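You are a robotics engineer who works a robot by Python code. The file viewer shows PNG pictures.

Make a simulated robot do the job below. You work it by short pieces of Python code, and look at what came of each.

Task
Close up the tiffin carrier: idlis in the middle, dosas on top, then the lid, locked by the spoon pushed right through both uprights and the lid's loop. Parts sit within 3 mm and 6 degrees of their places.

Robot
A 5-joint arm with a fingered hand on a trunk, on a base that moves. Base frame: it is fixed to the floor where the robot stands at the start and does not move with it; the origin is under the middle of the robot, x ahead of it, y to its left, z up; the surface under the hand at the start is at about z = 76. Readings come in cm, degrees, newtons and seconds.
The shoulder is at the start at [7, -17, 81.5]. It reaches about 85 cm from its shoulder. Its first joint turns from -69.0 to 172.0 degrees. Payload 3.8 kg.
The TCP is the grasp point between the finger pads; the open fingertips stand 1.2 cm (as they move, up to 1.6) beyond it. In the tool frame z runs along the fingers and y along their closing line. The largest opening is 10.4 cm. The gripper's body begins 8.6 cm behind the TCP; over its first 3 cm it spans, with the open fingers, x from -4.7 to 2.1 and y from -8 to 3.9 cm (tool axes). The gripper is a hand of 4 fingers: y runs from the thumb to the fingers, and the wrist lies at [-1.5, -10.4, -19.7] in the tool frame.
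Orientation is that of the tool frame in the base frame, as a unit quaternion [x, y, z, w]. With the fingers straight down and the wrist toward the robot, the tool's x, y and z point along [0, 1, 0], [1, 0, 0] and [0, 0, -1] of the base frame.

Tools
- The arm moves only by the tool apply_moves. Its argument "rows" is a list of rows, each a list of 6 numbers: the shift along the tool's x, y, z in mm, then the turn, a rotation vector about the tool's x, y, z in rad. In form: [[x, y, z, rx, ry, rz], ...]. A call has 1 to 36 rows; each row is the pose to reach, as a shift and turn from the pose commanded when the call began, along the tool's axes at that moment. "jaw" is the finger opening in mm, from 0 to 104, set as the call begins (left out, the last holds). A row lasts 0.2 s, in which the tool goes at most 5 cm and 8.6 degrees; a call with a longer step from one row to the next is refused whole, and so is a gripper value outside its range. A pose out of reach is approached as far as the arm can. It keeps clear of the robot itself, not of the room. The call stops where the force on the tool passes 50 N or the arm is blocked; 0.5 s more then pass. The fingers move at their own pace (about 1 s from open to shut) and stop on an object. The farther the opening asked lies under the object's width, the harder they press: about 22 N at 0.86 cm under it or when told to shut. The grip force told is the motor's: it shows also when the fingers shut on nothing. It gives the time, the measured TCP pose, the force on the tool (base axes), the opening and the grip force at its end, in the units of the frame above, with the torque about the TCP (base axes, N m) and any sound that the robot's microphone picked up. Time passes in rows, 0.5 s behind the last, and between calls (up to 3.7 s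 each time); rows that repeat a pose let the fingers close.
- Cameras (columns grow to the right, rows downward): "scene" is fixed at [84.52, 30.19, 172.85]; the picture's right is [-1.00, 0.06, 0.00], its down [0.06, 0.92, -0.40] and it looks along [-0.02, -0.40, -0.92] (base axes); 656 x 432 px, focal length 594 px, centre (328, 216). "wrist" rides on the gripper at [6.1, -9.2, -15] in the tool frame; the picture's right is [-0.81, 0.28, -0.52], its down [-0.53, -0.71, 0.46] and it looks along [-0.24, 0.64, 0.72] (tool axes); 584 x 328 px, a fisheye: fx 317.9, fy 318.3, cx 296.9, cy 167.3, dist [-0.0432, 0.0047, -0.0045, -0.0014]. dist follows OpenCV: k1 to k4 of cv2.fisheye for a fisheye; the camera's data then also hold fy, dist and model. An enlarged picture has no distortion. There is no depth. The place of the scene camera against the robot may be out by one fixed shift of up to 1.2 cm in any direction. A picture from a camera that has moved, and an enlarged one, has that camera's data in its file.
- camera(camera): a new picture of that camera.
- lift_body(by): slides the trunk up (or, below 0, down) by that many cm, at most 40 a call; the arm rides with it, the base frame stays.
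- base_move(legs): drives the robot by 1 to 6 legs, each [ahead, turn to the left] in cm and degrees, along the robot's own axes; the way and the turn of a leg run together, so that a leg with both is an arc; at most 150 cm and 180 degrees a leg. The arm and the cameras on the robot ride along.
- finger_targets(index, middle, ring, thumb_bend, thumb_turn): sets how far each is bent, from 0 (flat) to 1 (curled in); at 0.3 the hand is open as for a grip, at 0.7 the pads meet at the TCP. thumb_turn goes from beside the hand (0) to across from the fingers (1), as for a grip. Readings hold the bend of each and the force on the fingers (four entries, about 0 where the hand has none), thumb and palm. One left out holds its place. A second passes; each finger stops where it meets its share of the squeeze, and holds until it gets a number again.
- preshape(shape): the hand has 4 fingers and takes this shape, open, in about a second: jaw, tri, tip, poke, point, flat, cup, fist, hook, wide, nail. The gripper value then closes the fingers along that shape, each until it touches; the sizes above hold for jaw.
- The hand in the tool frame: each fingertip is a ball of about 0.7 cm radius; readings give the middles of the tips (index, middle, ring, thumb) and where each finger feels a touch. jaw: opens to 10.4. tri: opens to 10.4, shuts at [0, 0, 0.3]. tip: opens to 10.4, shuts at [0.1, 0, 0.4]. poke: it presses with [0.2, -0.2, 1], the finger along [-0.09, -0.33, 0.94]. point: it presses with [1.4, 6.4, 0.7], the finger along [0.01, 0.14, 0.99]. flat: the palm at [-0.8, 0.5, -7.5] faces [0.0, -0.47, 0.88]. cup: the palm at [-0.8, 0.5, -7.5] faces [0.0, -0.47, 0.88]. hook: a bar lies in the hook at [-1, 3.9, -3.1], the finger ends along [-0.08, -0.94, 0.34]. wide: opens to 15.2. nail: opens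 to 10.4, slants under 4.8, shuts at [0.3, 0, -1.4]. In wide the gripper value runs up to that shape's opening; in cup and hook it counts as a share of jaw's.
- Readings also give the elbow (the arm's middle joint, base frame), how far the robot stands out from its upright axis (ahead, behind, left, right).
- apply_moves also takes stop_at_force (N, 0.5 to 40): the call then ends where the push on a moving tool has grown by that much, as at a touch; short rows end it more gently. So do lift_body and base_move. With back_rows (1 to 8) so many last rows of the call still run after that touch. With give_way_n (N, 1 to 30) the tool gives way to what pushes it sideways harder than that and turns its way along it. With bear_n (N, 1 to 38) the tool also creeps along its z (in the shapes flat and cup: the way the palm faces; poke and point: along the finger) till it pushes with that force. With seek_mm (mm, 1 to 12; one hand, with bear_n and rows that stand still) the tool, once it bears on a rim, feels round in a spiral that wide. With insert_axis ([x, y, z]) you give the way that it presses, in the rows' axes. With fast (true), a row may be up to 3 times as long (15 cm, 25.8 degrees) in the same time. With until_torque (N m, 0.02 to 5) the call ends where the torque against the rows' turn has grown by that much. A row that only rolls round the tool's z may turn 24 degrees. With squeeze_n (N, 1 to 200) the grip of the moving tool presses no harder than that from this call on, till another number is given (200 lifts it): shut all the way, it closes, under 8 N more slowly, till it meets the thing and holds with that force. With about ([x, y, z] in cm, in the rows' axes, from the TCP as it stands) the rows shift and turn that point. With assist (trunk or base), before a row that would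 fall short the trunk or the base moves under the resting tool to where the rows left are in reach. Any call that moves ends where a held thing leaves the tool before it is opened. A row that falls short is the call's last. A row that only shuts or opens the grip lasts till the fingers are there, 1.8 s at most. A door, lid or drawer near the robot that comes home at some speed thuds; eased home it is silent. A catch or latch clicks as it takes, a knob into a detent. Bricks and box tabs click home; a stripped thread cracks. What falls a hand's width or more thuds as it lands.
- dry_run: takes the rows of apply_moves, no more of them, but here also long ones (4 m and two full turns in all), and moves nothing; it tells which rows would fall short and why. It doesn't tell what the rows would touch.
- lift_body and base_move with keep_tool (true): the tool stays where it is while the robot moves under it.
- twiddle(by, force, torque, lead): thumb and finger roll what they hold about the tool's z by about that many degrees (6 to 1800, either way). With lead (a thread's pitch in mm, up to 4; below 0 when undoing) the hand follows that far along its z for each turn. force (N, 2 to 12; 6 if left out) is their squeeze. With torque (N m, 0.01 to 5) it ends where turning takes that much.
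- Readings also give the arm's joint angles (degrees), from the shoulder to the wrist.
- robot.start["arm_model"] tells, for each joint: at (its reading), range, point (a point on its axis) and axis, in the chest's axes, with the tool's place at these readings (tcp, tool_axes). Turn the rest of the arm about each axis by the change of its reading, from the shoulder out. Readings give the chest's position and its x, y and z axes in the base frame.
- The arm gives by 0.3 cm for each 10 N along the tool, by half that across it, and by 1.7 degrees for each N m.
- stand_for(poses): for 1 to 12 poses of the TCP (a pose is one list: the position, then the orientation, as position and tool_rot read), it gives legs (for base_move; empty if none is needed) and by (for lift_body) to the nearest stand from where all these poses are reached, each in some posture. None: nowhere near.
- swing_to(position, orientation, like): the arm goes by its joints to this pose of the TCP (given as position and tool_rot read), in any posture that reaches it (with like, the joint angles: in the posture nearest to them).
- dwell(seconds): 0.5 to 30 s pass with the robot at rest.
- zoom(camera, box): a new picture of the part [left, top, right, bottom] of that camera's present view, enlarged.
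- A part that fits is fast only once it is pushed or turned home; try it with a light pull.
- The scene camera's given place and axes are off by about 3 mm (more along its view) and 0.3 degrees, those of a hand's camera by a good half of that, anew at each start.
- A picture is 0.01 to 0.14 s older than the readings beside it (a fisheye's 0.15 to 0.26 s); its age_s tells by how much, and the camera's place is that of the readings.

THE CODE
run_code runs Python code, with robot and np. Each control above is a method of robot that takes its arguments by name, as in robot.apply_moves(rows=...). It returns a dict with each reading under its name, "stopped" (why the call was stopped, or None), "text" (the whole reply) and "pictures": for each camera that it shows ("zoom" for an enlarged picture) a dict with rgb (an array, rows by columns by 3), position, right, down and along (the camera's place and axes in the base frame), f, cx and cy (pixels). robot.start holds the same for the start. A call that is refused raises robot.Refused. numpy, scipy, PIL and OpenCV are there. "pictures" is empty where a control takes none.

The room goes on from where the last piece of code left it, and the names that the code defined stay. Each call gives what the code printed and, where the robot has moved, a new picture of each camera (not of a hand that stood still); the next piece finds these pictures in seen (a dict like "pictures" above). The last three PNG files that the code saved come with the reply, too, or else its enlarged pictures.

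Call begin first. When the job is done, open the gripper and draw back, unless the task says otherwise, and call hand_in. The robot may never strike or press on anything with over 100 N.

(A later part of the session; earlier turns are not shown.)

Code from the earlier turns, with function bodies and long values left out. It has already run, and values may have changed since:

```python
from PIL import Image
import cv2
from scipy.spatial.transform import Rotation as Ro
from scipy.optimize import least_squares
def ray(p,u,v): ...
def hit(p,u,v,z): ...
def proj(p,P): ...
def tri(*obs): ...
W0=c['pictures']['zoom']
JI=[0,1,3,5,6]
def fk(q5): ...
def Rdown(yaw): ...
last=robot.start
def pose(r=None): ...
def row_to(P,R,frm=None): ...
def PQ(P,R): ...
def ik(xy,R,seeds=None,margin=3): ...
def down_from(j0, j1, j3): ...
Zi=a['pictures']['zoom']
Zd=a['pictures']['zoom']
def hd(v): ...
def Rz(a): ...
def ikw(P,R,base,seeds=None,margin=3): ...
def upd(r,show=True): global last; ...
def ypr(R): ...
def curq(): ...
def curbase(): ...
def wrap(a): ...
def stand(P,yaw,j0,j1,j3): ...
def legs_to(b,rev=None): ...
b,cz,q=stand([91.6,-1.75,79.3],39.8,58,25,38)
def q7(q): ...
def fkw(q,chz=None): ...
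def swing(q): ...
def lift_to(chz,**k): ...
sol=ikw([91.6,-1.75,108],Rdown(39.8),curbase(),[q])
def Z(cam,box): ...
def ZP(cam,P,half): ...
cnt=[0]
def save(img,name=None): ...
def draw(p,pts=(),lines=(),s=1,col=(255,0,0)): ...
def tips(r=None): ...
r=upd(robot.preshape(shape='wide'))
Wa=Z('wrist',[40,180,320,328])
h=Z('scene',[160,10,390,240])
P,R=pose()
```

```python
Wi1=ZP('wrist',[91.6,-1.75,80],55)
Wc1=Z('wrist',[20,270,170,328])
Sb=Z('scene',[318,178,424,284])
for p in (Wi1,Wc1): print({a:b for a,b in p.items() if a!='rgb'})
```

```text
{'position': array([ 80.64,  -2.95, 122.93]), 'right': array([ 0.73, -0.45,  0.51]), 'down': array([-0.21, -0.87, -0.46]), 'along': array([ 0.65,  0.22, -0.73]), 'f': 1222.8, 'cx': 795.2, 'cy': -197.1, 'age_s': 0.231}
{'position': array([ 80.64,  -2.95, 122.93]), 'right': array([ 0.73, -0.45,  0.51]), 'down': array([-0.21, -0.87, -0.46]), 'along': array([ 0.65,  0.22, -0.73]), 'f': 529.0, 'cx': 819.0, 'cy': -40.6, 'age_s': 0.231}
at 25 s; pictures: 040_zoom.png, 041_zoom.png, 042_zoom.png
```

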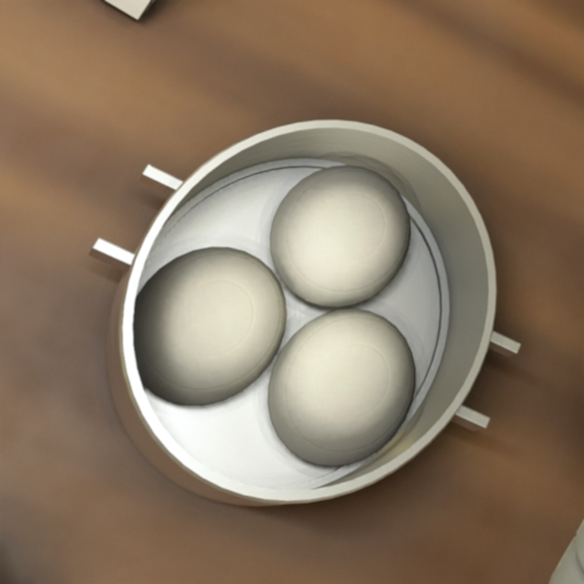

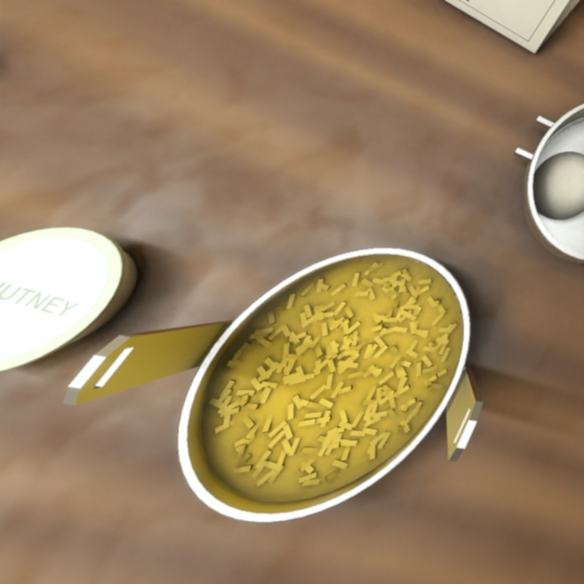

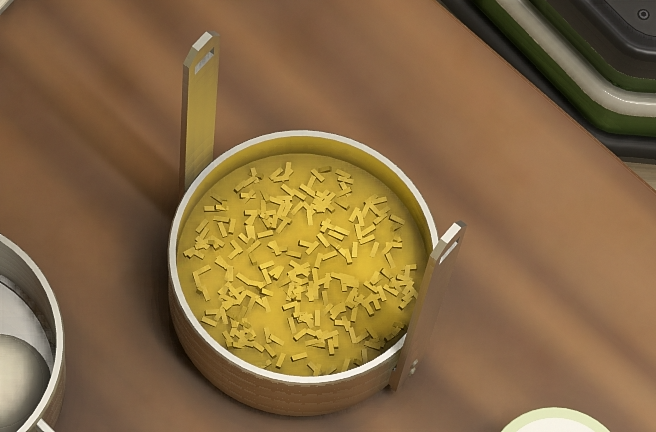

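```python
from scipy.ndimage import map_coordinates,gaussian_filter
def circ(c,r,n=120,a0=0,a1=360):
    a=np.radians(np.linspace(a0,a1,n));return np.array(c)+r*np.stack([np.cos(a),np.sin(a),0*a],1)
def samp(im,uv): return np.stack([map_coordinates(im[...,k],[uv[...,1]-.5,uv[...,0]-.5],order=1,mode='nearest') for k in range(3)],-1)
def rim_pts(p,c,ro,w=0.25,srch=0.5,n=90,a0=0,a1=356):
    # finds the middle of the rim's top band, as picture points
    im=gaussian_filter(p['rgb'].astype(float),(0.7,0.7,0));out=[];H,W=im.shape[:2]
    rs=np.arange(-srch-w,srch+w,0.01)
    for a in np.radians(np.linspace(a0,a1,n)):
        d=np.array([np.cos(a),np.sin(a),0]);P=np.array(c)+np.outer(ro-w/2+rs,d)
        uv=proj(p,P)
        if uv.min()<1 or uv[:,0].max()>W-1 or uv[:,1].max()>H-1: continue
        col=samp(im,uv);g=np.linalg.norm(np.gradient(col,axis=0),axis=1)
        k=int(round(w/0.01));s=np.sqrt(g[:-k]*g[k:]);i=np.argmax(s)
        out.append((uv[i]+uv[i+k])/2)
    return np.array(out)
def hits(p,uvs,z): return np.array([hit(p,u,v,z) for u,v in uvs])
def fitc(X,r=None):
    c0=X[:,:2].mean(0)
    f=lambda x:np.linalg.norm(X[:,:2]-x[:2],axis=1)-(x[2] if r is None else r)
    o=least_squares(f,[*c0,5.3],loss='cauchy',f_scale=0.04);return o.x,np.median(np.abs(o.fun))
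RP={}
for n,p,c in [('Zi',Zi,[91.63,-1.75,80.7]),('Wi1',Wi1,hit(Wi1,310,310,80.7)),('W0i',W0,hit(W0,285,265,80.7)),('Zd',Zd,[104.64,-12.56,80.7]),('W0d',W0,hit(W0,447,248,80.7)),('Sb',Sb,hit(Sb,304,255,80.7)),('Wc1',Wc1,hit(Wc1,340,375,80.7)),('W0c',W0,hit(W0,225,437,80.7))]:
    c=np.array(c,float)
    for s in (0.7,0.3):
        uv=rim_pts(p,c,5.45,srch=s);x,e=fitc(hits(p,uv,80.7));c[:2]=x[:2]
    RP[n]=(p,uv);print(n,x,round(e,3))
im=Wi1['rgb'].copy()
for u,v in RP['Wi1'][1]: cv2.circle(im,(int(u),int(v)),1,(255,0,0),-1)
save(im)
print(tri((Wi1,146,170),(W0,197,246)),tri((Wi1,96,244),(W0,203,274)),tri((Wi1,519,349),(W0,358,260)),tri((Wi1,487,423),(W0,366,284)))
print(tri((Wc1,86,372),(W0,186,335)),tri((Wc1,467,433),(W0,383,321)))
print(tri((Wc1,86,372),(Sb,452,231)),tri((Wc1,467,433),(Sb,201,40)))
```

```text
Zi [91.66 -1.81  5.39] 0.004
Wi1 [91.4  -1.15  5.39] 0.004
W0i [91.43 -1.44  5.49] 0.042
Zd [104.69 -12.63   5.39] 0.007
W0d [104.27 -12.06   5.41] 0.05
Sb [76.14 -4.68  5.38] 0.007
Wc1 [75.88 -4.1   5.39] 0.006
W0c [76.   -4.28  5.37] 0.02
(array([88.07,  4.54, 80.31]), [0.1, 0.1]) (array([86.24,  3.03, 80.24]), [0.08, 0.08]) (array([96.55, -5.53, 80.27]), [0.08, 0.08]) (array([94.68, -7.03, 80.34]), [0.09, 0.09])
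(array([71.77, -0.04, 92.74]), [0.03, 0.03]) (array([80.11, -8.  , 92.45]), [0.15, 0.15])
(array([72.12, -0.19, 93.96]), [0.0, 0.0]) (array([80.28, -7.78, 94.71]), [0.13, 0.13])
at 25 s; pictures: v003.png
```

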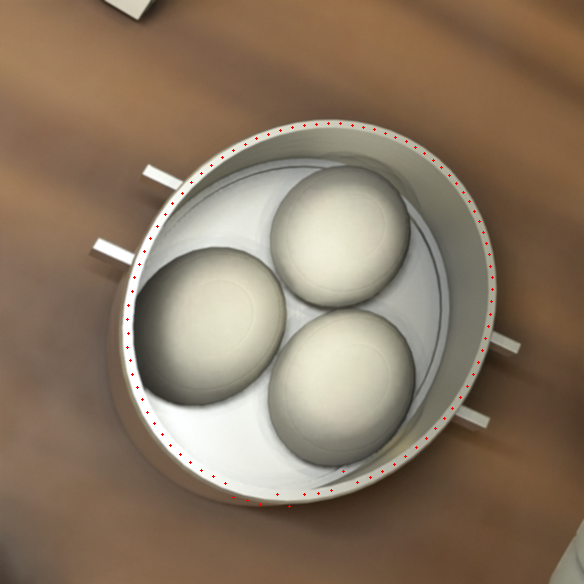

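```python
Z0=[0,0,0,0,0,0]
def jaw(mm,n=4,**k):
    r=upd(robot.apply_moves(rows=[Z0]*n,jaw=mm,**k));print('   tips',r['fingertips'],'ff',r['finger forces'],'bend',r['bend']);return r
def arm_to(q,step=1.0,hold=1,**k):
    q0=curq();f0=fkw(q0);f1=fkw(q)
    n=int(max(1,np.ceil(np.linalg.norm(f1[0]-f0[0])/step),np.ceil(np.abs(np.array(q)-q0).max()/(2*step))));n=min(n,36-hold)
    rows=[row_to(*fkw(q0+(np.array(q)-q0)*(i+1)/n),frm=f0) for i in range(n)]
    rows+= [rows[-1]]*hold
    return upd(robot.apply_moves(rows=[[float(x) for x in r] for r in rows],**k))
def plan(P,R):
    # corrects for the difference between my model and the measured pose
    q0=curq();Pm,Rm=fkw(q0);Pa,Ra=pose()
    s=ikw(np.array(P)+(Pm-Pa),R,curbase(),[q0],margin=1.5)
    return s[0] if s else None
def goto(P,R,**k):
    q,cz=plan(P,R);dz=cz-last['chest position'][2];print('  goto dq',q-curq(),'dtrunk',round(dz,2))
    if dz>0: lift_to(cz);arm_to(q,**k)
    else:
        arm_to(q,**k)
        d=P[2]-last['position'][2]
        if abs(d)>0.05: upd(robot.lift_body(by=float(d)))
jaw(110,6);jaw(135,5)
Ci=np.array([91.4,-1.2,80.7]);Ri=Rdown(39.6)
Pg=Ci+0.5*Ri[:,0];print(Pg)
goto([Pg[0],Pg[1],92],Ri)
```

```text
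t 27.5 P [91.7, -1.87, 107.8] yaw/tilt [39.6  0.   0. ] F [0.1, -1.0, -0.2] q [55.1, 25.3, 32.6, -55.9, 24.3] base [32.72, -62.07, 80.8] chz 145.45 gap 10.91 grip 0.0  
   tips [[0.55, 6.22, 0.05], [-1.08, 6.21, 0.14], [-2.84, 6.29, -0.17], [0.01, -6.25, 0.06]] ff [0.0, 0.1, 0.0, 0.0, 0.1, 0.0] bend [0.29, 0.28, 0.28, 0.36, 0.97]
t 29.1 P [91.7, -1.87, 107.8] yaw/tilt [39.6  0.   0. ] F [0.0, 0.1, 0.2] q [55.1, 25.3, 32.6, -55.9, 24.3] base [32.72, -62.07, 80.8] chz 145.45 gap 13.4 grip 0.1  
   tips [[0.54, 7.43, -0.72], [-1.18, 7.39, -0.63], [-2.79, 7.52, -1.04], [0.01, -7.48, -0.78]] ff [0.0, 0.1, 0.0, 0.0, 0.0, 0.1] bend [0.21, 0.22, 0.19, 0.0, 1.0]
[91.08 -0.81 80.7 ]
Traceback (most recent call last):
  File "code14", line 26, in <module>
    goto([Pg[0],Pg[1],92],Ri)
    ~~~~^^^^^^^^^^^^^^^^^^^^^
  File "code14", line 17, in goto
    q,cz=plan(P,R);dz=cz-last['chest position'][2];print('  goto dq',q-curq(),'dtrunk',round(dz,2))
    ^^^^
TypeError: cannot unpack non-iterable NoneType object
at 29 s; pictures: scene, wrist
```

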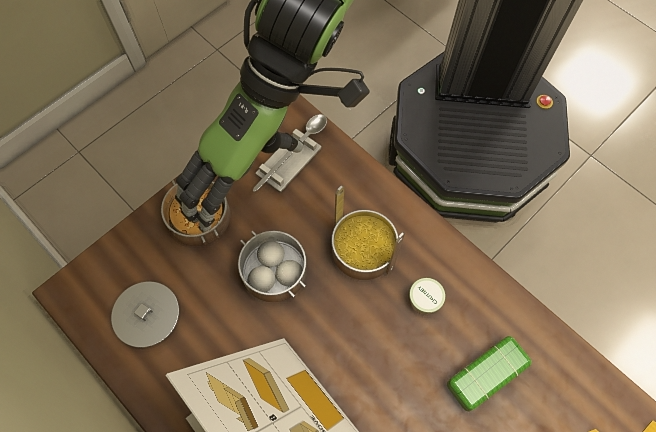

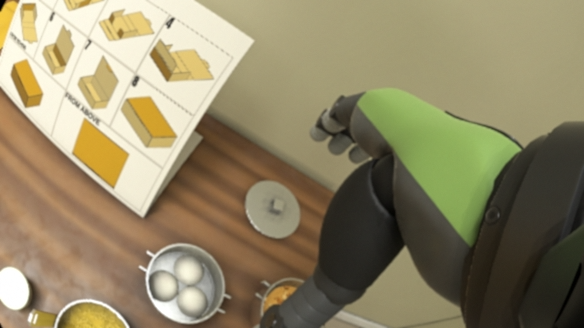

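```python
b=curbase()
for d in (0,1,2,3,4,5):
    for dh in (-2,0,2):
        bb=(b[0]+d*np.cos(np.radians(b[2])),b[1]+d*np.sin(np.radians(b[2])),b[2]+dh)
        print(d,dh,[(np.round(q),round(z,1)) for q,z in ikw([Pg[0],Pg[1],78.7],Ri,bb,[curq(),[60,25,55,-80,20]])])
```

```text
0 -2 []
0 0 []
0 2 [(array([ 56.,  27.,  31., -55.,  25.]), np.float64(116.1)), (array([ 66.,  30.,  50., -83.,  19.]), np.float64(96.7))]
1 -2 []
1 0 [(array([ 54.,  25.,  38., -60.,  25.]), np.float64(115.2)), (array([ 64.,  28.,  53., -84.,  20.]), np.float64(97.8))]
1 2 [(array([ 54.,  26.,  27., -50.,  26.]), np.float64(119.8)), (array([ 68.,  30.,  53., -89.,  18.]), np.float64(93.0))]
2 -2 [(array([ 53.,  24.,  45., -66.,  24.]), np.float64(112.9)), (array([ 61.,  26.,  55., -83.,  20.]), np.float64(99.9))]
2 0 [(array([ 51.,  25.,  34., -54.,  26.]), np.float64(119.4)), (array([ 67.,  28.,  56., -90.,  18.]), np.float64(93.7))]
2 2 [(array([ 52.,  26.,  24., -45.,  27.]), np.float64(122.7)), (array([ 70.,  31.,  56., -93.,  17.]), np.float64(90.2))]
3 -2 [(array([ 49.,  23.,  41., -59.,  26.]), np.float64(118.0)), (array([ 65.,  26.,  59., -90.,  18.]), np.float64(94.9))]
3 0 [(array([ 49.,  25.,  31., -49.,  27.]), np.float64(122.4)), (array([ 69.,  29.,  59., -94.,  17.]), np.float64(90.8))]
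3 2 [(array([ 51.,  26.,  22., -42.,  27.]), np.float64(125.1)), (array([ 72.,  32.,  59., -97.,  16.]), np.float64(87.9))]
4 -2 [(array([ 47.,  23.,  39., -54.,  26.]), np.float64(121.4)), (array([ 67.,  27.,  61., -95.,  17.]), np.float64(91.6))]
4 0 [(array([ 48.,  24.,  29., -46.,  27.]), np.float64(124.9)), (array([ 70.,  30.,  61., -98.,  16.]), np.float64(88.3))]
4 2 [(array([ 50.,  26.,  20., -38.,  28.]), np.float64(127.1)), (array([  73.,   32.,   61., -100.,   15.]), np.float64(85.9))]
5 -2 [(array([ 45.,  23.,  37., -50.,  27.]), np.float64(124.1)), (array([ 69.,  28.,  64., -99.,  16.]), np.float64(89.0))]
5 0 [(array([ 46.,  24.,  27., -42.,  28.]), np.float64(127.1)), (array([  72.,   30.,   63., -101.,   15.]), np.float64(86.3))]
5 2 [(array([ 49.,  26.,  17., -35.,  28.]), np.float64(128.9)), (array([  74.,   33.,   63., -103.,   14.]), np.float64(84.1))]
at 29 s; pictures: none, as the robot has not moved
```

```python
def jac(q):
    P,R,_=fk(q);J=np.zeros((6,5))
    for i in range(5):
        d=np.zeros(5);d[i]=1e-3;P2,R2,_=fk(np.array(q)+d)
        J[:3,i]=(P2-P)/1e-3;J[3:,i]=np.degrees(Ro.from_matrix(R2@R.T).as_rotvec())/1e-3
    return J,P,R
def sens(q):
    J,P,R=jac(q);A=np.c_[J,[0,0,1,0,0,0]];Ai=np.linalg.inv(A)
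    return Ai[5,:3]@R[:,0],Ai[5,:3]@R[:,1],Ai[5,5]
for j0 in (10,25,40,55,70,85,100,115):
  for j1 in (15,30,45):
    for j3 in (25,50,80,110):
        for q,P,yaw,zz,pts in down_from(j0,j1,j3):
            if abs(yaw)<120:
                s=np.array(sens(q))
                if np.abs(s).max()<2.2: print(np.round(q),np.round(P),round(yaw),'elb',round(pts[2][2]-P[2]),'trunk per cm toolx, tooly, per deg',s)
```

```text
[ 10.  30.  25. -13.  55.] [ 36. -55. -70.] -54 elb 41 trunk per cm toolx, tooly, per deg [-1.23  1.47  1.08]
[ 10.  30.  50. -38.  55.] [ 45. -52. -62.] -54 elb 34 trunk per cm toolx, tooly, per deg [-1.1   0.66  0.74]
[ 10.  30.  80. -68.  55.] [ 50. -45. -50.] -54 elb 22 trunk per cm toolx, tooly, per deg [-1.65  0.74  0.82]
[ 25.  30.  25. -27.  49.] [ 47. -55. -62.] -56 elb 37 trunk per cm toolx, tooly, per deg [-0.88 -0.14  0.55]
[ 25.  30.  50. -52.  49.] [ 55. -52. -53.] -56 elb 27 trunk per cm toolx, tooly, per deg [-1.61  0.12  0.89]
[ 40.  15.  25. -31.  19.] [ 64. -36. -57.] -25 elb 34 trunk per cm toolx, tooly, per deg [-2.11 -0.5   1.62]
[ 40.  30.  25. -39.  40.] [ 58. -55. -52.] -54 elb 32 trunk per cm toolx, tooly, per deg [-1.21 -0.93  0.63]
[ 40.  45.  25. -57.  64.] [ 45. -70. -45.] -92 elb 28 trunk per cm toolx, tooly, per deg [-1.96 -1.35  0.46]
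[ 70.  45.  50. -91.  24.] [ 57. -64. -11.] -63 elb 6 trunk per cm toolx, tooly, per deg [ 1.68  1.68 -0.79]
[ 85.  15.  50. -98.   2.] [ 72. -33.  -2.] -17 elb 2 trunk per cm toolx, tooly, per deg [ 1.63  1.22 -1.61]
[ 85.  30.  50. -99.   4.] [ 66. -49.  -1.] -33 elb 2 trunk per cm toolx, tooly, per deg [ 0.82  1.2  -0.73]
[  85.   45.   50. -100.    6.] [ 55. -62.  -0.] -50 elb 1 trunk per cm toolx, tooly, per deg [ 0.55  1.16 -0.41]
[100.  15.  25. -88.  -4.] [ 73. -33.   3.] -11 elb 6 trunk per cm toolx, tooly, per deg [ 0.33  1.81 -0.68]
[100.  30.  25. -87.  -8.] [ 67. -50.   2.] -23 elb 7 trunk per cm toolx, tooly, per deg [-0.06  1.88 -0.26]
[ 100.   30.   50. -112.   -8.] [ 60. -47.  11.] -23 elb -3 trunk per cm toolx, tooly, per deg [ 0.19  0.77 -0.45]
[100.  45.  25. -86. -12.] [ 57. -65.  -0.] -35 elb 7 trunk per cm toolx, tooly, per deg [-0.3   1.99 -0.09]
[ 100.   45.   50. -111.  -12.] [ 50. -60.   9.] -35 elb -2 trunk per cm toolx, tooly, per deg [-0.03  0.8  -0.23]
[ 115.   15.   25. -103.  -10.] [ 66. -32.  16.] -5 elb 0 trunk per cm toolx, tooly, per deg [-0.11  1.05 -0.4 ]
[ 115.   30.   25. -102.  -21.] [ 60. -48.  14.] -11 elb 1 trunk per cm toolx, tooly, per deg [-0.46  1.07 -0.1 ]
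[ 115.   45.   25. -100.  -30.] [ 51. -62.  10.] -18 elb 3 trunk per cm toolx, tooly, per deg [-0.79  1.13  0.05]
[ 115.   45.  110.  109. -150.] [  6. -27.  16.] 113 elb -3 trunk per cm toolx, tooly, per deg [-1.45  0.97 -0.32]
at 29 s; pictures: none, as the robot has not moved
```

```python
upd(robot.lift_body(by=-3))
upd(robot.base_move(legs=[[2.5,0]]))
s=ikw([Pg[0],Pg[1],100],Ri,curbase(),[[48,25,30,-48,27]]);print(s)
q,cz=s[0]
arm_to(q,step=1.5)
goto([Pg[0],Pg[1],92],Ri)
```

```text
t 30.2 P [91.64, -1.72, 104.96] yaw/tilt [39.6 -0.1  0. ] F [0.4, 0.6, 0.3] q [54.9, 25.3, 33.1, -56.3, 24.3] base [32.72, -62.07, 80.8] chz 142.46 gap 13.4 grip 0.1  
t 31.6 P [92.1, 0.59, 104.85] yaw/tilt [39.6  0.1 -0. ] F [-0.1, 0.4, -0.7] q [54.8, 25.4, 33.2, -56.3, 24.3] base [33.36, -59.54, 80.7] chz 142.55 gap 13.4 grip 0.2  
[(array([ 49.54,  24.61,  33.29, -51.55,  26.7 ]), np.float64(142.4744842516))]
t 32.7 P [91.24, -0.92, 99.84] yaw/tilt [39.4  0.   0. ] F [-0.3, 0.0, -0.3] q [49.5, 24.7, 33.2, -51.5, 26.7] base [33.35, -59.55, 80.7] chz 142.55 gap 13.4 grip 0.0  
  goto dq [-0.12 -0.11  0.41 -0.22  0.06] dtrunk -7.9
t 33.1 P [90.95, -0.81, 100.01] yaw/tilt [39.6  0.2 -0.1] F [-0.4, -0.5, -0.8] q [49.4, 24.6, 33.7, -51.9, 26.8] base [33.35, -59.55, 80.7] chz 142.55 gap 13.4 grip 0.2  
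t 34.6 P [91.08, -0.88, 92.1] yaw/tilt [39.6  0.   0.1] F [0.0, -0.1, -0.6] q [49.4, 24.6, 34.0, -52.2, 26.8] base [33.35, -59.55, 80.7] chz 134.41 gap 13.4 grip 0.0
at 35 s; pictures: scene, wrist
```

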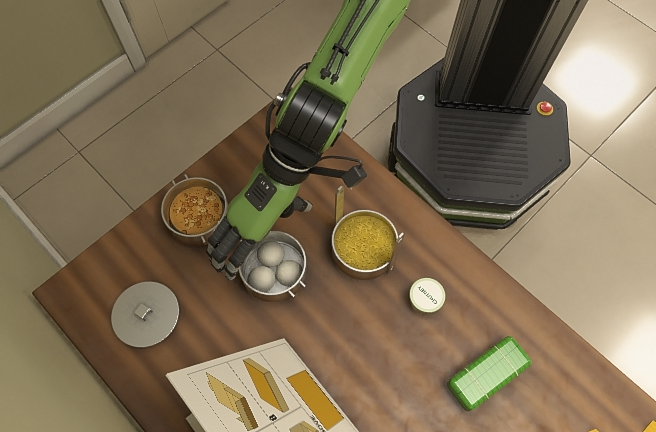

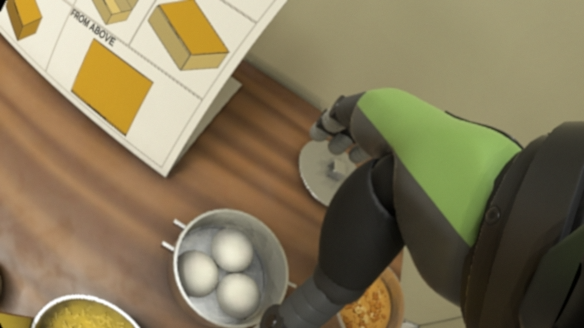

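```python
def fit_rim(p,c,z=None,srch=(0.6,0.25),**k):
    c=np.array(c,float)
    for s in srch:
        uv=rim_pts(p,c,5.5,w=0.22,srch=s,**k);x,e=fitc(hits(p,uv,c[2]));c[:2]=x[:2]
    return x,e,uv
Wi2=ZP('wrist',Ci,75);x,e,uv=fit_rim(Wi2,Ci);print(x,e);RP['Wi2']=(Wi2,uv)
upd(robot.lift_body(by=-8,stop_at_force=6))
Wi3=ZP('wrist',Ci,100);x,e,uv=fit_rim(Wi3,Ci);print(x,e);RP['Wi3']=(Wi3,uv)
h=Z('scene',[200,130,420,320])
```

```text
[91.49 -1.21  5.39] 0.007607394669290279
t 40.1 P [90.92, -0.92, 84.08] yaw/tilt [39.7  0.   0.1] F [-0.1, 0.3, -0.3] q [49.4, 24.6, 33.5, -51.6, 26.8] base [33.35, -59.55, 80.7] chz 126.66 gap 13.4 grip 0.1  
[90.97 -1.07  5.5 ] 0.15593394634699242
at 40 s; pictures: scene, wrist, 053_zoom.png, 056_zoom.png, 057_zoom.png
```

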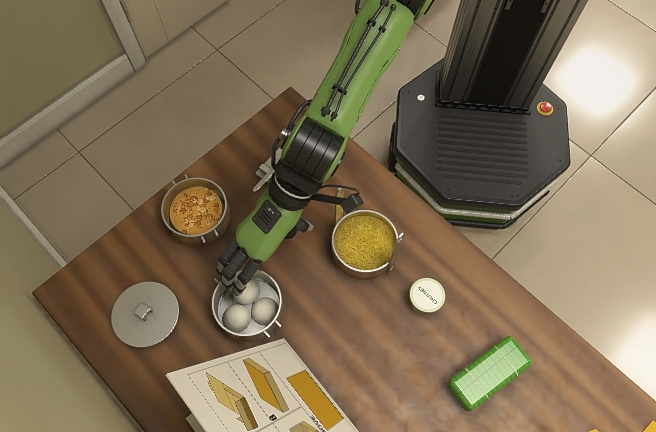

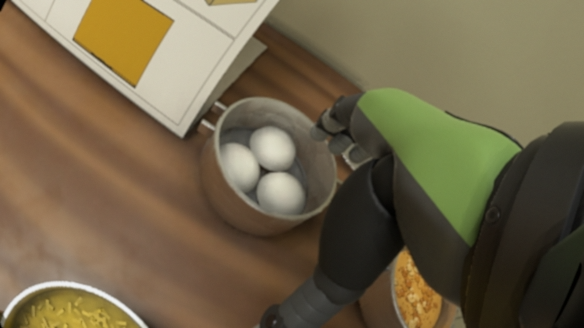

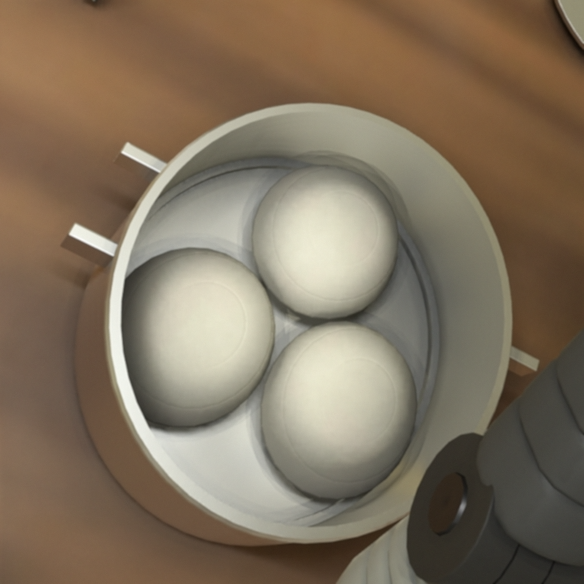

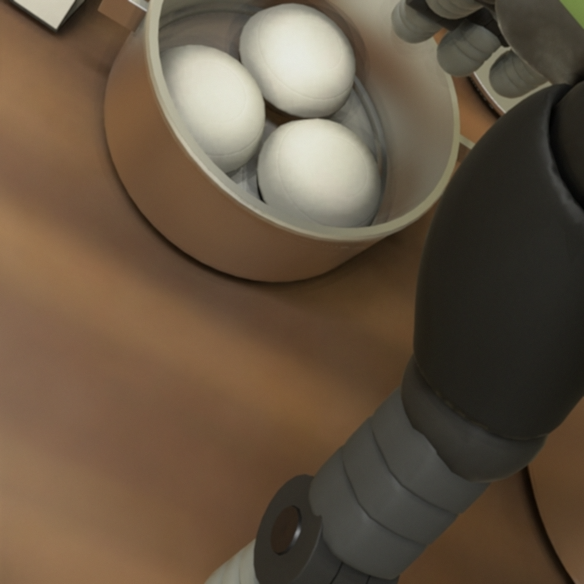

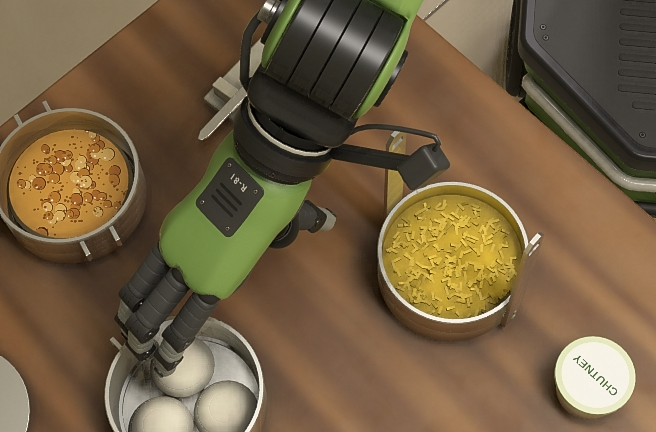

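```python
print(last['text'])
s1=robot.camera(camera='scene')['pictures']['scene']
r=upd(robot.dwell(seconds=2))
s2=robot.camera(camera='scene')['pictures']['scene']
d=np.abs(gaussian_filter(s1['rgb'].astype(float)-s2['rgb'],(1.5,1.5,0))).max(2);print('max diff',d.max())
c=hit(s2,247,303,80.7);print(c)
Wi4=ZP('wrist',c+[-.26,.6,0],85);x,e,uv=fit_rim(Wi4,c+[-.26,.6,0]);print(x,e);RP['Wi4']=(Wi4,uv)
Si4=ZP('scene',c,55);x,e,uv=fit_rim(Si4,c);print(x,e);RP['Si4']=(Si4,uv)
```

```text
time: 40.1
position: [90.92, -0.92, 84.08]
tool_rot: [0.425, 0.905, 0.0, -0.001]
ft_force: [-0.1, 0.3, -0.3]
moment: [0.01, 0.01, 0.01]
finger_gap: 13.4
grip_force: 0.1
shape: wide
bend: [0.21, 0.22, 0.19, 0.0, 1.0]
finger forces: [0.1, 0.0, 0.0, 0.1, 0.1, 0.1]
fingertips: [[0.54, 7.43, -0.72], [-1.18, 7.39, -0.63], [-2.79, 7.52, -1.04], [0.01, -7.48, -0.78]]
joint angles: [49.4, 24.6, 0.0, 33.5, 0.0, -51.6, 26.8]
elbow: [69.26, -32.62, 108.59]
trunk travel left (down, up): [-71.7, 22.3]
robot x, y, heading: [33.35, -59.55, 80.7]
stands out: [74.3, 27.2, 30.9, 55.6]
chest position: [33.36, -59.62, 126.66]
chest axes: [[0.1618, 0.9868, 0.0], [-0.9868, 0.1618, 0.0002], [0.0002, 0.0, 1.0]]
t 42.1 P [90.92, -0.93, 84.06] yaw/tilt [39.7  0.1 -0. ] F [-0.9, -0.2, 0.1] q [49.4, 24.6, 33.5, -51.6, 26.8] base [33.35, -59.55, 80.7] chz 126.66 gap 13.4 grip 0.1  
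max diff 9.532620412570973
[95.84  4.79 80.7 ]
[95.66  5.2   5.39] 0.009053903712157307
[95.87  4.52  5.39] 0.007855977235363909
at 42 s; pictures: scene, wrist, 063_zoom.png, 065_zoom.png
```

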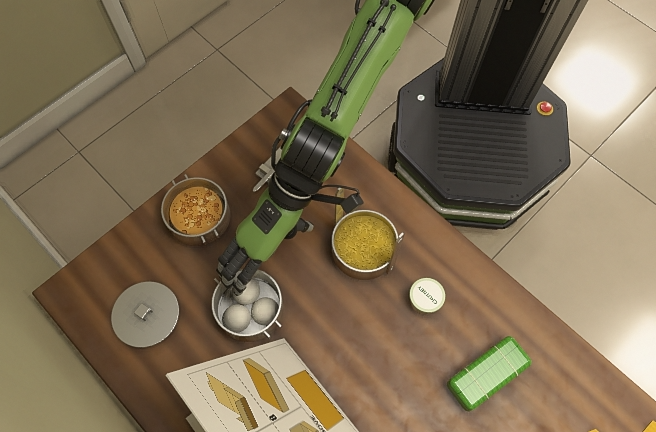

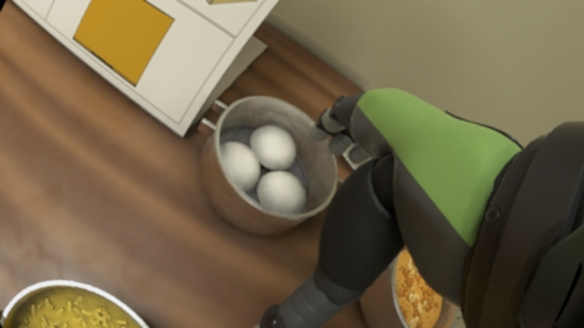

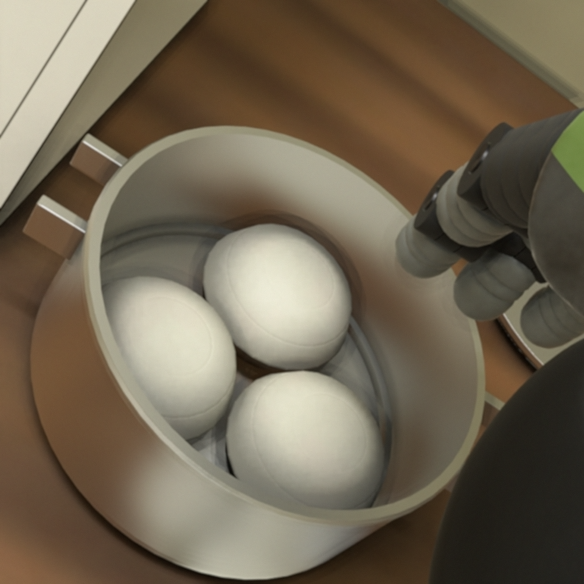

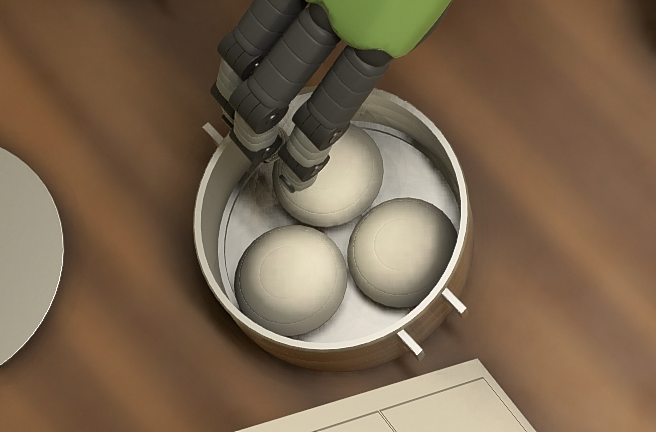

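```python
Ci=np.array([95.65,5.17,80.7])
L=[hit(Si4,*q,80.3) for q in [(206,125),(421,354),(463,310)]];cs=np.array([95.87,4.52,80.3])
print(L,hd(cs-(L[1]+L[2])/2)+90,hd(L[0]-L[1])+90)
L=[hit(Wi4,*q,80.3) for q in [(85,138),(41,199)]];print(L,hd(Ci-(L[0]+L[1])/2)+90)
upd(robot.lift_body(by=14))
Ri=Rdown(39.7);Pg=Ci+0.5*Ri[:,0]
b=curbase()
for t in (0,-3,-6,-10):
  for d in (6,8,10):
    h=b[2]+t
    bb=(b[0]+d*np.cos(np.radians(h)),b[1]+d*np.sin(np.radians(h)),h)
    print(t,d,[(np.round(q),round(z,1),np.array(sens(q))) for q,z in ikw([Pg[0],Pg[1],78.7],Ri,bb,[curq()])])
```

```text
[array([101.05,   0.32,  80.3 ]), array([92.4 , 10.36, 80.3 ]), array([90.68,  8.7 , 80.3 ])] 40.822009590222144 40.74619663383617
[array([92.22, 10.96, 80.3 ]), array([90.45,  9.42, 80.3 ])] 40.706109004406905
t 44.3 P [91.06, -0.73, 97.87] yaw/tilt [39.7  0.1 -0. ] F [0.5, -0.6, 0.2] q [49.4, 24.6, 34.0, -52.2, 26.8] base [33.35, -59.56, 80.7] chz 140.28 gap 13.4 grip 0.1  
0 6 [(array([ 61.,  27.,  17., -45.,  21.]), np.float64(117.9), array([-1.3 , -3.02,  0.54]))]
0 8 [(array([ 60.,  26.,   8., -36.,  22.]), np.float64(122.8), array([-0.25, -2.34, -0.18]))]
0 10 []
-3 6 [(array([ 60.,  24.,  35., -62.,  20.]), np.float64(111.0), array([-7.55, -6.4 ,  4.77]))]
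-3 8 [(array([ 55.,  24.,  25., -48.,  23.]), np.float64(120.4), array([-2.1 , -2.25,  1.27]))]
-3 10 [(array([ 53.,  23.,  19., -39.,  24.]), np.float64(125.5), array([-1.18, -1.77,  0.65]))]
-6 6 []
-6 8 [(array([ 56.,  22.,  47., -70.,  20.]), np.float64(109.0), array([-18.42,  -8.67,  12.08]))]
-6 10 [(array([ 49.,  21.,  39., -55.,  23.]), np.float64(120.2), array([-3.57, -1.48,  2.39]))]
-10 6 []
-10 8 []
-10 10 []
at 44 s; pictures: scene, wrist
```

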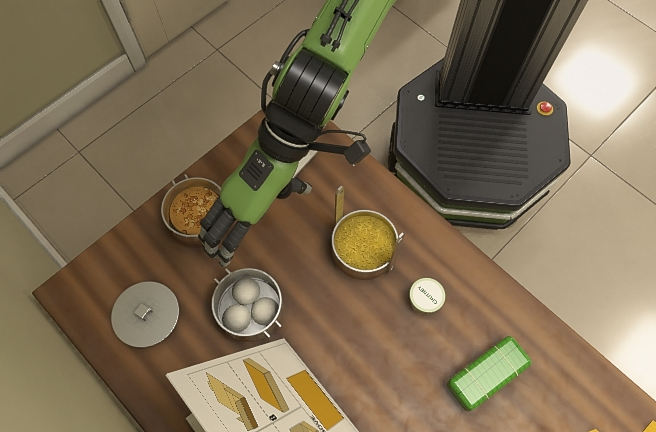

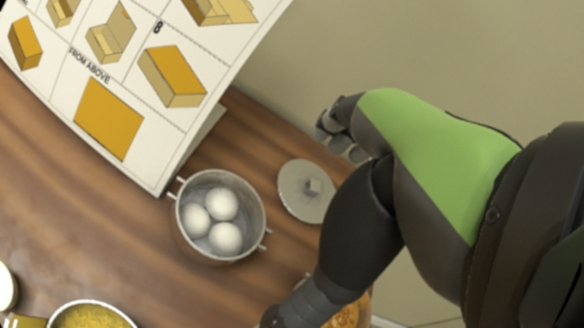

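```python
Ri=Rdown(40.75);Pg=Ci+0.5*Ri[:,0]
b,cz,q=stand([Pg[0],Pg[1],78.7],40.75,48,24,31);print(b,cz,legs_to(b))
lg=legs_to(b);upd(robot.base_move(legs=lg))
print(plan([Pg[0],Pg[1],97],Ri))
```

```text
(np.float64(38.72312732313974), np.float64(-52.97473911200861), np.float64(81.11487099941408)) 123.78892003645801 [[0, -29.157355486698606], [8.475409064921356, 0], [0, 29.58948924368852]]
t 48.5 P [95.23, 6.88, 97.92] yaw/tilt [40.6  0.2  0.1] F [1.5, 0.1, 0.2] q [49.3, 24.6, 34.4, -52.5, 26.8] base [38.47, -52.76, 81.6] chz 140.15 gap 13.4 grip 0.1  
(array([ 48.01,  24.37,  28.67, -45.52,  27.32]), np.float64(143.09771300965758))
at 48 s; pictures: scene, wrist
```

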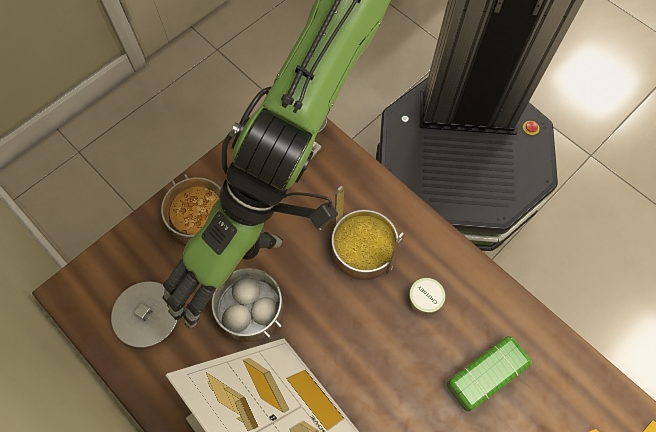

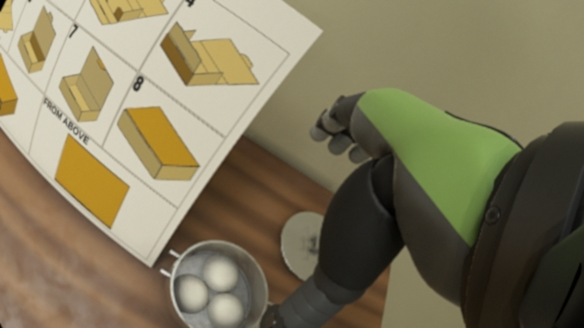

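```python
goto([Pg[0],Pg[1],95],Ri)
upd(robot.lift_body(by=84-last['position'][2],stop_at_force=6))
w=ZP('wrist',Ci,100);x,e,uv=fit_rim(w,Ci);print(x,e);RP['Wi5']=(w,uv)
P,R=pose();print('centre in tool',R.T@(np.array([x[0],x[1],80.7])-P))
```

```text
goto dq [-1.29 -0.23 -5.73  6.98  0.52] dtrunk 0.95
t 49.1 P [95.1, 6.91, 98.97] yaw/tilt [40.6  0.   0. ] F [-0.1, -0.5, 0.3] q [49.3, 24.7, 34.8, -52.9, 26.8] base [38.47, -52.76, 81.5] chz 141.04 gap 13.4 grip 0.0  
t 50.5 P [95.13, 5.56, 94.82] yaw/tilt [40.7  0.2  0.2] F [-0.3, 0.2, -0.9] q [48.0, 24.3, 28.0, -44.8, 27.5] base [38.47, -52.76, 81.5] chz 141.21 gap 13.4 grip 0.0  
t 57.7 P [95.16, 5.61, 84.04] yaw/tilt [40.6  0.2  0.1] F [0.0, -0.1, 0.3] q [47.9, 24.3, 28.0, -44.9, 27.5] base [38.47, -52.76, 81.5] chz 130.53 gap 13.4 grip 0.2  
[95.79  5.07  5.39] 0.013203365495785935
centre in tool [-0.82  0.14  3.34]
at 58 s; pictures: scene, wrist, 075_zoom.png
```

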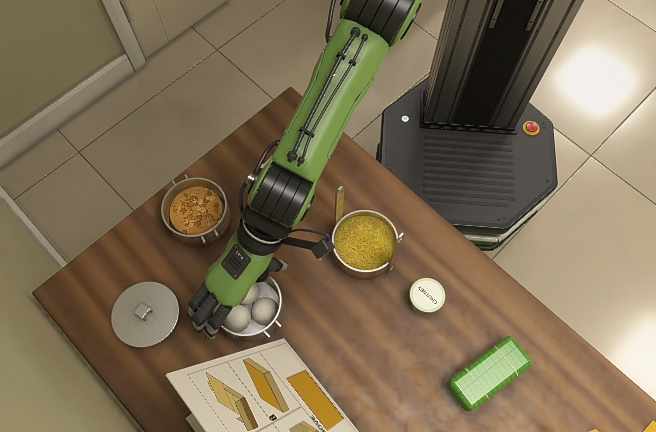

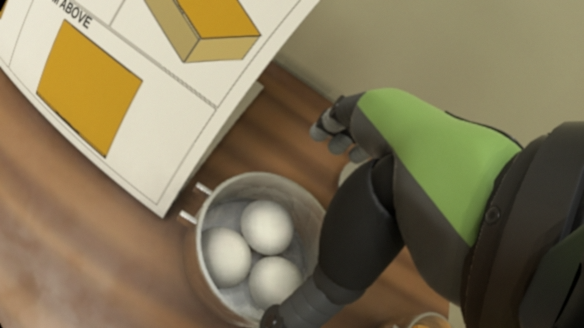

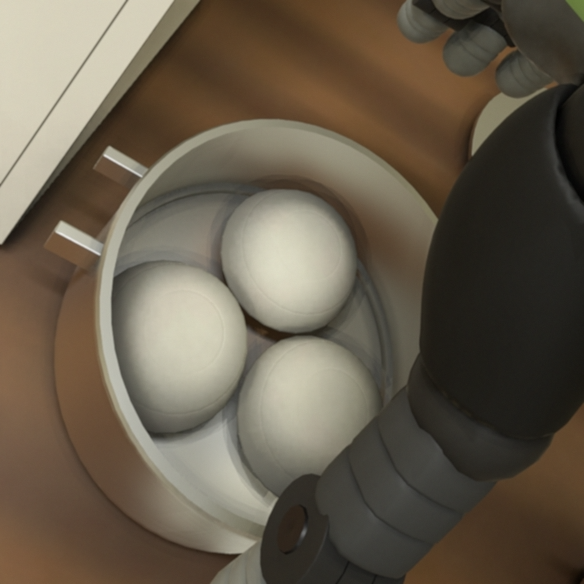

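```python
upd(robot.apply_moves(rows=[[-2.2,0.5,0,0,0,0]]*2))
r=upd(robot.lift_body(by=78.9-last['position'][2],stop_at_force=5))
w=ZP('wrist',Ci,120);x,e,uv=fit_rim(w,Ci);print(x,e)
P,R=pose();cc=R.T@(np.array([x[0],x[1],80.7])-P);print('centre in tool',cc)
if not r['stopped'] and abs(cc[0]+.55)<.35 and abs(cc[1])<.4:
    jaw(116,4)
    jaw(90,6,squeeze_n=14)
    w=ZP('wrist',Ci,120);x,e,uv=fit_rim(w,Ci);print(x,e)
    P,R=pose();cc=R.T@(np.array([x[0],x[1],80.7])-P);print('centre in tool',cc)
    print(last['text'])
```

```text
t 58.4 P [95.45, 5.52, 83.97] yaw/tilt [40.6  0.   0.1] F [0.1, 1.0, -0.4] q [48.5, 24.4, 26.7, -44.0, 27.2] base [38.47, -52.76, 81.5] chz 130.53 gap 13.4 grip 0.1  
t 62.2 P [95.36, 5.53, 78.91] yaw/tilt [40.6  0.2  0.1] F [-0.9, 0.1, -0.2] q [48.5, 24.4, 26.9, -44.3, 27.2] base [38.47, -52.76, 81.5] chz 125.48 gap 13.4 grip 0.1  
[95.74  5.18  5.38] 0.024589395455246965
centre in tool [-0.51  0.06 -1.79]
t 64.5 P [95.41, 5.58, 78.94] yaw/tilt [40.6  0.2  0.1] F [-0.3, -0.5, 1.6] q [48.6, 24.4, 26.7, -44.3, 27.2] base [38.47, -52.76, 81.5] chz 125.48 gap 11.73 grip 5.2  
   tips [[0.6, 6.21, 0.04], [-1.12, 6.43, 0.13], [-2.67, 5.91, 0.04], [0.03, -6.41, -0.19]] ff [2.9, 0.0, 0.1, 0.0, 4.3, 0.0] bend [0.3, 0.28, 0.31, 0.13, 0.97]
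t 65.8 P [95.21, 5.59, 79.22] yaw/tilt [40.6  0.3  0. ] F [-0.1, -1.2, 2.0] q [49.0, 24.4, 26.2, -44.3, 27.0] base [38.47, -52.76, 81.5] chz 125.48 gap 11.32 grip 13.9  
   tips [[0.59, 6.37, -0.02], [-1.11, 6.06, 0.18], [-2.73, 5.85, -0.01], [-0.03, -6.01, 0.02]] ff [14.2, 1.6, 0.0, 0.0, 17.2, 0.1] bend [0.28, 0.29, 0.31, 0.38, 0.97]
[95.81  5.46  5.38] 0.021859885617762753
centre in tool [-0.49  0.36 -1.48]
time: 65.8
position: [95.21, 5.59, 79.22]
tool_rot: [0.418, 0.909, -0.002, -0.001]
ft_force: [-0.1, -1.2, 2.0]
mean force: [-0.56, -0.81, 2.77]
moment: [-0.1, 0.15, 0.02]
finger_gap: 11.32
grip_force: 13.9
shape: wide
bend: [0.28, 0.29, 0.31, 0.38, 0.97]
finger forces: [14.2, 1.6, 0.0, 0.0, 17.2, 0.1]
fingertips: [[0.59, 6.37, -0.02], [-1.11, 6.06, 0.18], [-2.73, 5.85, -0.01], [-0.03, -6.01, 0.02]]
touch: [[0.65, 5.4, -1.97], [-0.97, 5.51, 0.26], -, [0.04, -5.43, -1.82]]
joint angles: [49.0, 24.4, 0.0, 26.2, 0.0, -44.3, 27.0]
elbow: [73.92, -25.12, 107.47]
joints allow a turn about the tool's z of: [0.0, 0.0]
trunk travel left (down, up): [-70.6, 23.4]
robot x, y, heading: [38.47, -52.76, 81.5]
stands out: [72.3, 27.2, 30.9, 54.9]
chest position: [38.68, -52.93, 125.48]
chest axes: [[0.1436, 0.9896, 0.0004], [-0.9896, 0.1436, -0.0001], [-0.0001, -0.0004, 1.0]]
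at 66 s; pictures: scene, wrist, 080_zoom.png, 084_zoom.png
```

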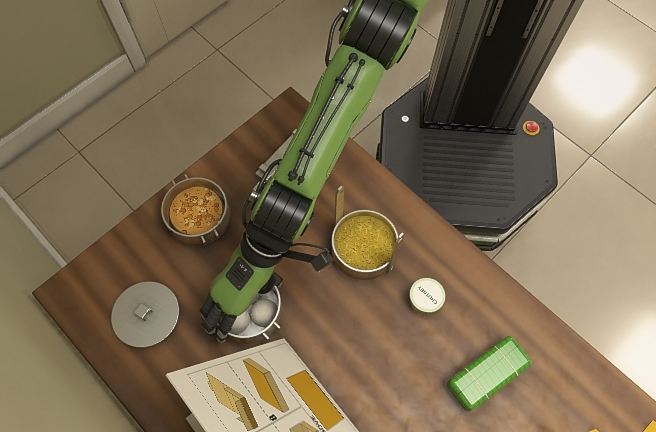

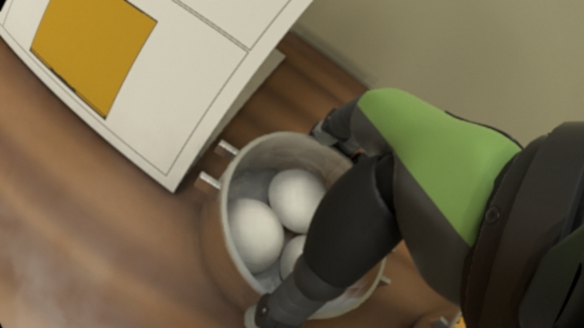

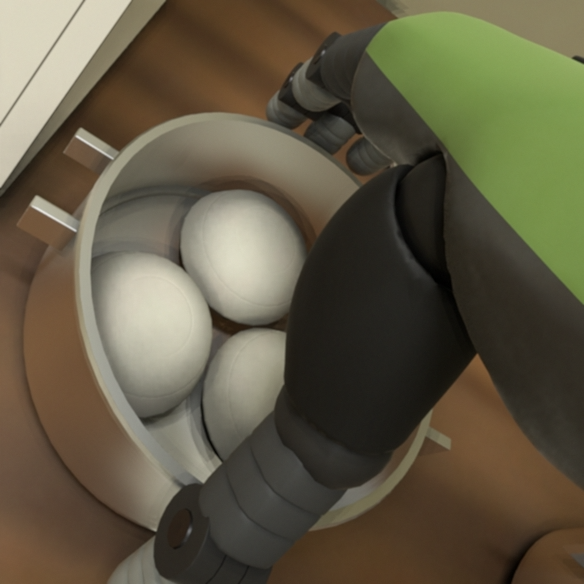

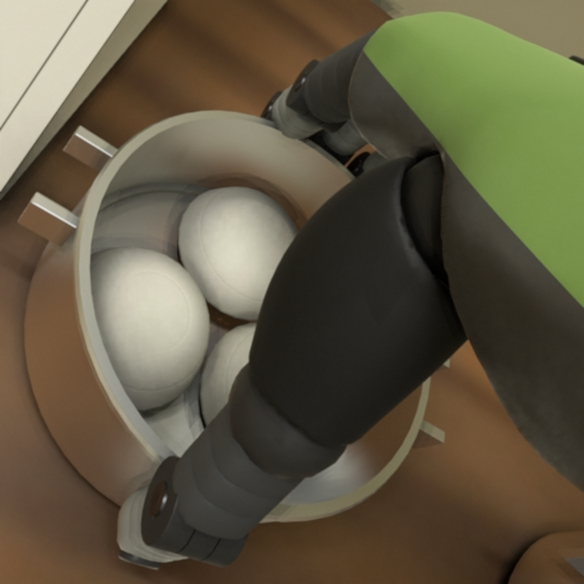

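```python
SOFF=np.array([-0.24,0.62,0.0])
def sc(p):
    p=dict(p)
    if abs(p['position'][2]-172.85)<0.01 and abs(p['position'][1]-30.19)<0.01: p['position']=np.array(p['position'])+SOFF
    return p
def nrm(t): 
    n=np.array([t[0],t[1],1.]);return n/np.linalg.norm(n)
def rim_pts3(p,c,n,rm=5.39,w=0.22,srch=0.5,N=120,minq=0):
    im=gaussian_filter(p['rgb'].astype(float),(0.7,0.7,0));out=[];H,W=im.shape[:2]
    rs=np.arange(-srch-w,srch+w,0.01);e1=np.cross([0,1,0],n);e1/=np.linalg.norm(e1);e2=np.cross(n,e1)
    for a in np.linspace(0,2*np.pi,N,endpoint=False):
        d=np.cos(a)*e1+np.sin(a)*e2;uv=proj(p,np.array(c)+np.outer(rm+rs,d))
        if uv.min()<1 or uv[:,0].max()>W-1 or uv[:,1].max()>H-1: continue
        col=samp(im,uv);g=np.linalg.norm(np.gradient(col,axis=0),axis=1)
        k=int(round(w/0.01));s=np.sqrt(g[:-k]*g[k:]);i=np.argmax(s)
        if s[i]>minq and col[i+k//2].mean()>85: out.append((uv[i]+uv[i+k])/2)
    return np.array(out)
def fit3(ps,c,t=(0,0),srch=(0.6,0.3,0.15),show=False,fixtilt=False):
    x=np.r_[c,t].astype(float)
    for s in srch:
        uvs=[rim_pts3(p,x[:3],nrm(x[3:]),srch=s,minq=0.8) for p in ps]
        D=[(np.array(p['position']),np.array([ray(p,*q)[1] for q in uv])) for p,uv in zip(ps,uvs) if len(uv)]
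        def f(x):
            n=nrm(x[3:]);r=[]
            for o,d in D:
                X=o+d*(((x[:3]-o)@n)/(d@n))[:,None];r.append(np.linalg.norm(X-x[:3],axis=1)-5.39)
            return np.concatenate(r+[x[3:]*(30 if fixtilt else 0.01)])
        for fs in (0.1,0.02): o=least_squares(f,x,loss='cauchy',f_scale=fs);x=o.x
    if show:
        for p,uv in zip(ps,uvs):
            n=nrm(x[3:]);C=circ([0,0,0],5.39);C[:,2]=-(C[:,0]*x[3]+C[:,1]*x[4])
            im=draw(p,lines=[C+x[:3]])
            for u,v in uv: cv2.circle(im,(int(u),int(v)),1,(255,0,0),-1)
            save(im)
    return x[:3],np.degrees(x[3:]),round(float(np.median(np.abs(o.fun))),3),int((np.abs(o.fun)<0.04).sum())
print('on table',fit3([w],[95.8,5.4,80.7]))
upd(robot.lift_body(by=1.8));upd(robot.dwell(seconds=1));print(last['text'])
P,R=pose();c0=P+R@np.array([-0.5,0.3,-1.5])
w=ZP('wrist',c0,120);s=sc(ZP('scene',c0,55))
for ps in ([w],[s],[w,s]):
    o=fit3(ps,c0,show=len(ps)==2);print(o,R.T@(o[0]-P))
```

```text
on table (array([95.81,  5.45, 80.69]), array([ 0.41, -0.17]), 0.007, 59)
t 66.8 P [95.4, 5.38, 80.58] yaw/tilt [40.6  0.2 -0.1] F [0.0, -0.2, -1.8] q [48.0, 24.5, 28.1, -45.1, 27.4] base [38.47, -52.76, 81.5] chz 126.9 gap 11.38 grip 13.9  
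t 67.8 P [95.46, 5.56, 80.69] yaw/tilt [40.6  0.   0.1] F [0.5, 0.2, -2.4] q [48.0, 24.5, 28.1, -45.1, 27.4] base [38.47, -52.76, 81.5] chz 126.9 gap 11.33 grip 13.5  
time: 67.8
position: [95.46, 5.56, 80.69]
tool_rot: [0.418, 0.908, 0.0, -0.001]
ft_force: [0.5, 0.2, -2.4]
mean force: [-0.07, 0.17, -1.88]
moment: [0.02, 0.01, -0.03]
finger_gap: 11.33
grip_force: 13.5
shape: wide
bend: [0.29, 0.3, 0.31, 0.38, 0.97]
finger forces: [13.3, 1.7, 0.0, 0.0, 15.3, 0.1]
fingertips: [[0.59, 6.33, 0.0], [-1.06, 5.96, 0.21], [-2.73, 5.85, -0.01], [0.0, -6.04, 0.01]]
touch: [[0.76, 5.31, -1.81], [-0.98, 5.39, 0.26], -, [-0.04, -5.36, -1.8]]
joint angles: [48.0, 24.5, 0.0, 28.1, 0.0, -45.1, 27.4]
elbow: [74.02, -25.76, 108.59]
trunk travel left (down, up): [-72.4, 21.6]
robot x, y, heading: [38.47, -52.76, 81.5]
stands out: [72.1, 27.2, 30.9, 55.0]
chest position: [38.72, -52.83, 126.9]
chest axes: [[0.1436, 0.9896, -0.0004], [-0.9896, 0.1436, 0.0005], [0.0005, 0.0003, 1.0]]
(array([95.8 ,  5.24, 82.17]), array([ 0.34, -1.07]), 0.004, 63) [-0.46  0.05 -1.49]
(array([95.58,  5.84, 85.4 ]), array([-11.43,   8.75]), 0.01, 51) [ 0.14  0.26 -4.71]
(array([95.83,  5.26, 82.16]), array([ 0.07, -0.84]), 0.009, 110) [-0.47  0.08 -1.47]
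at 68 s; pictures: scene, wrist, v004.png, v005.png
```

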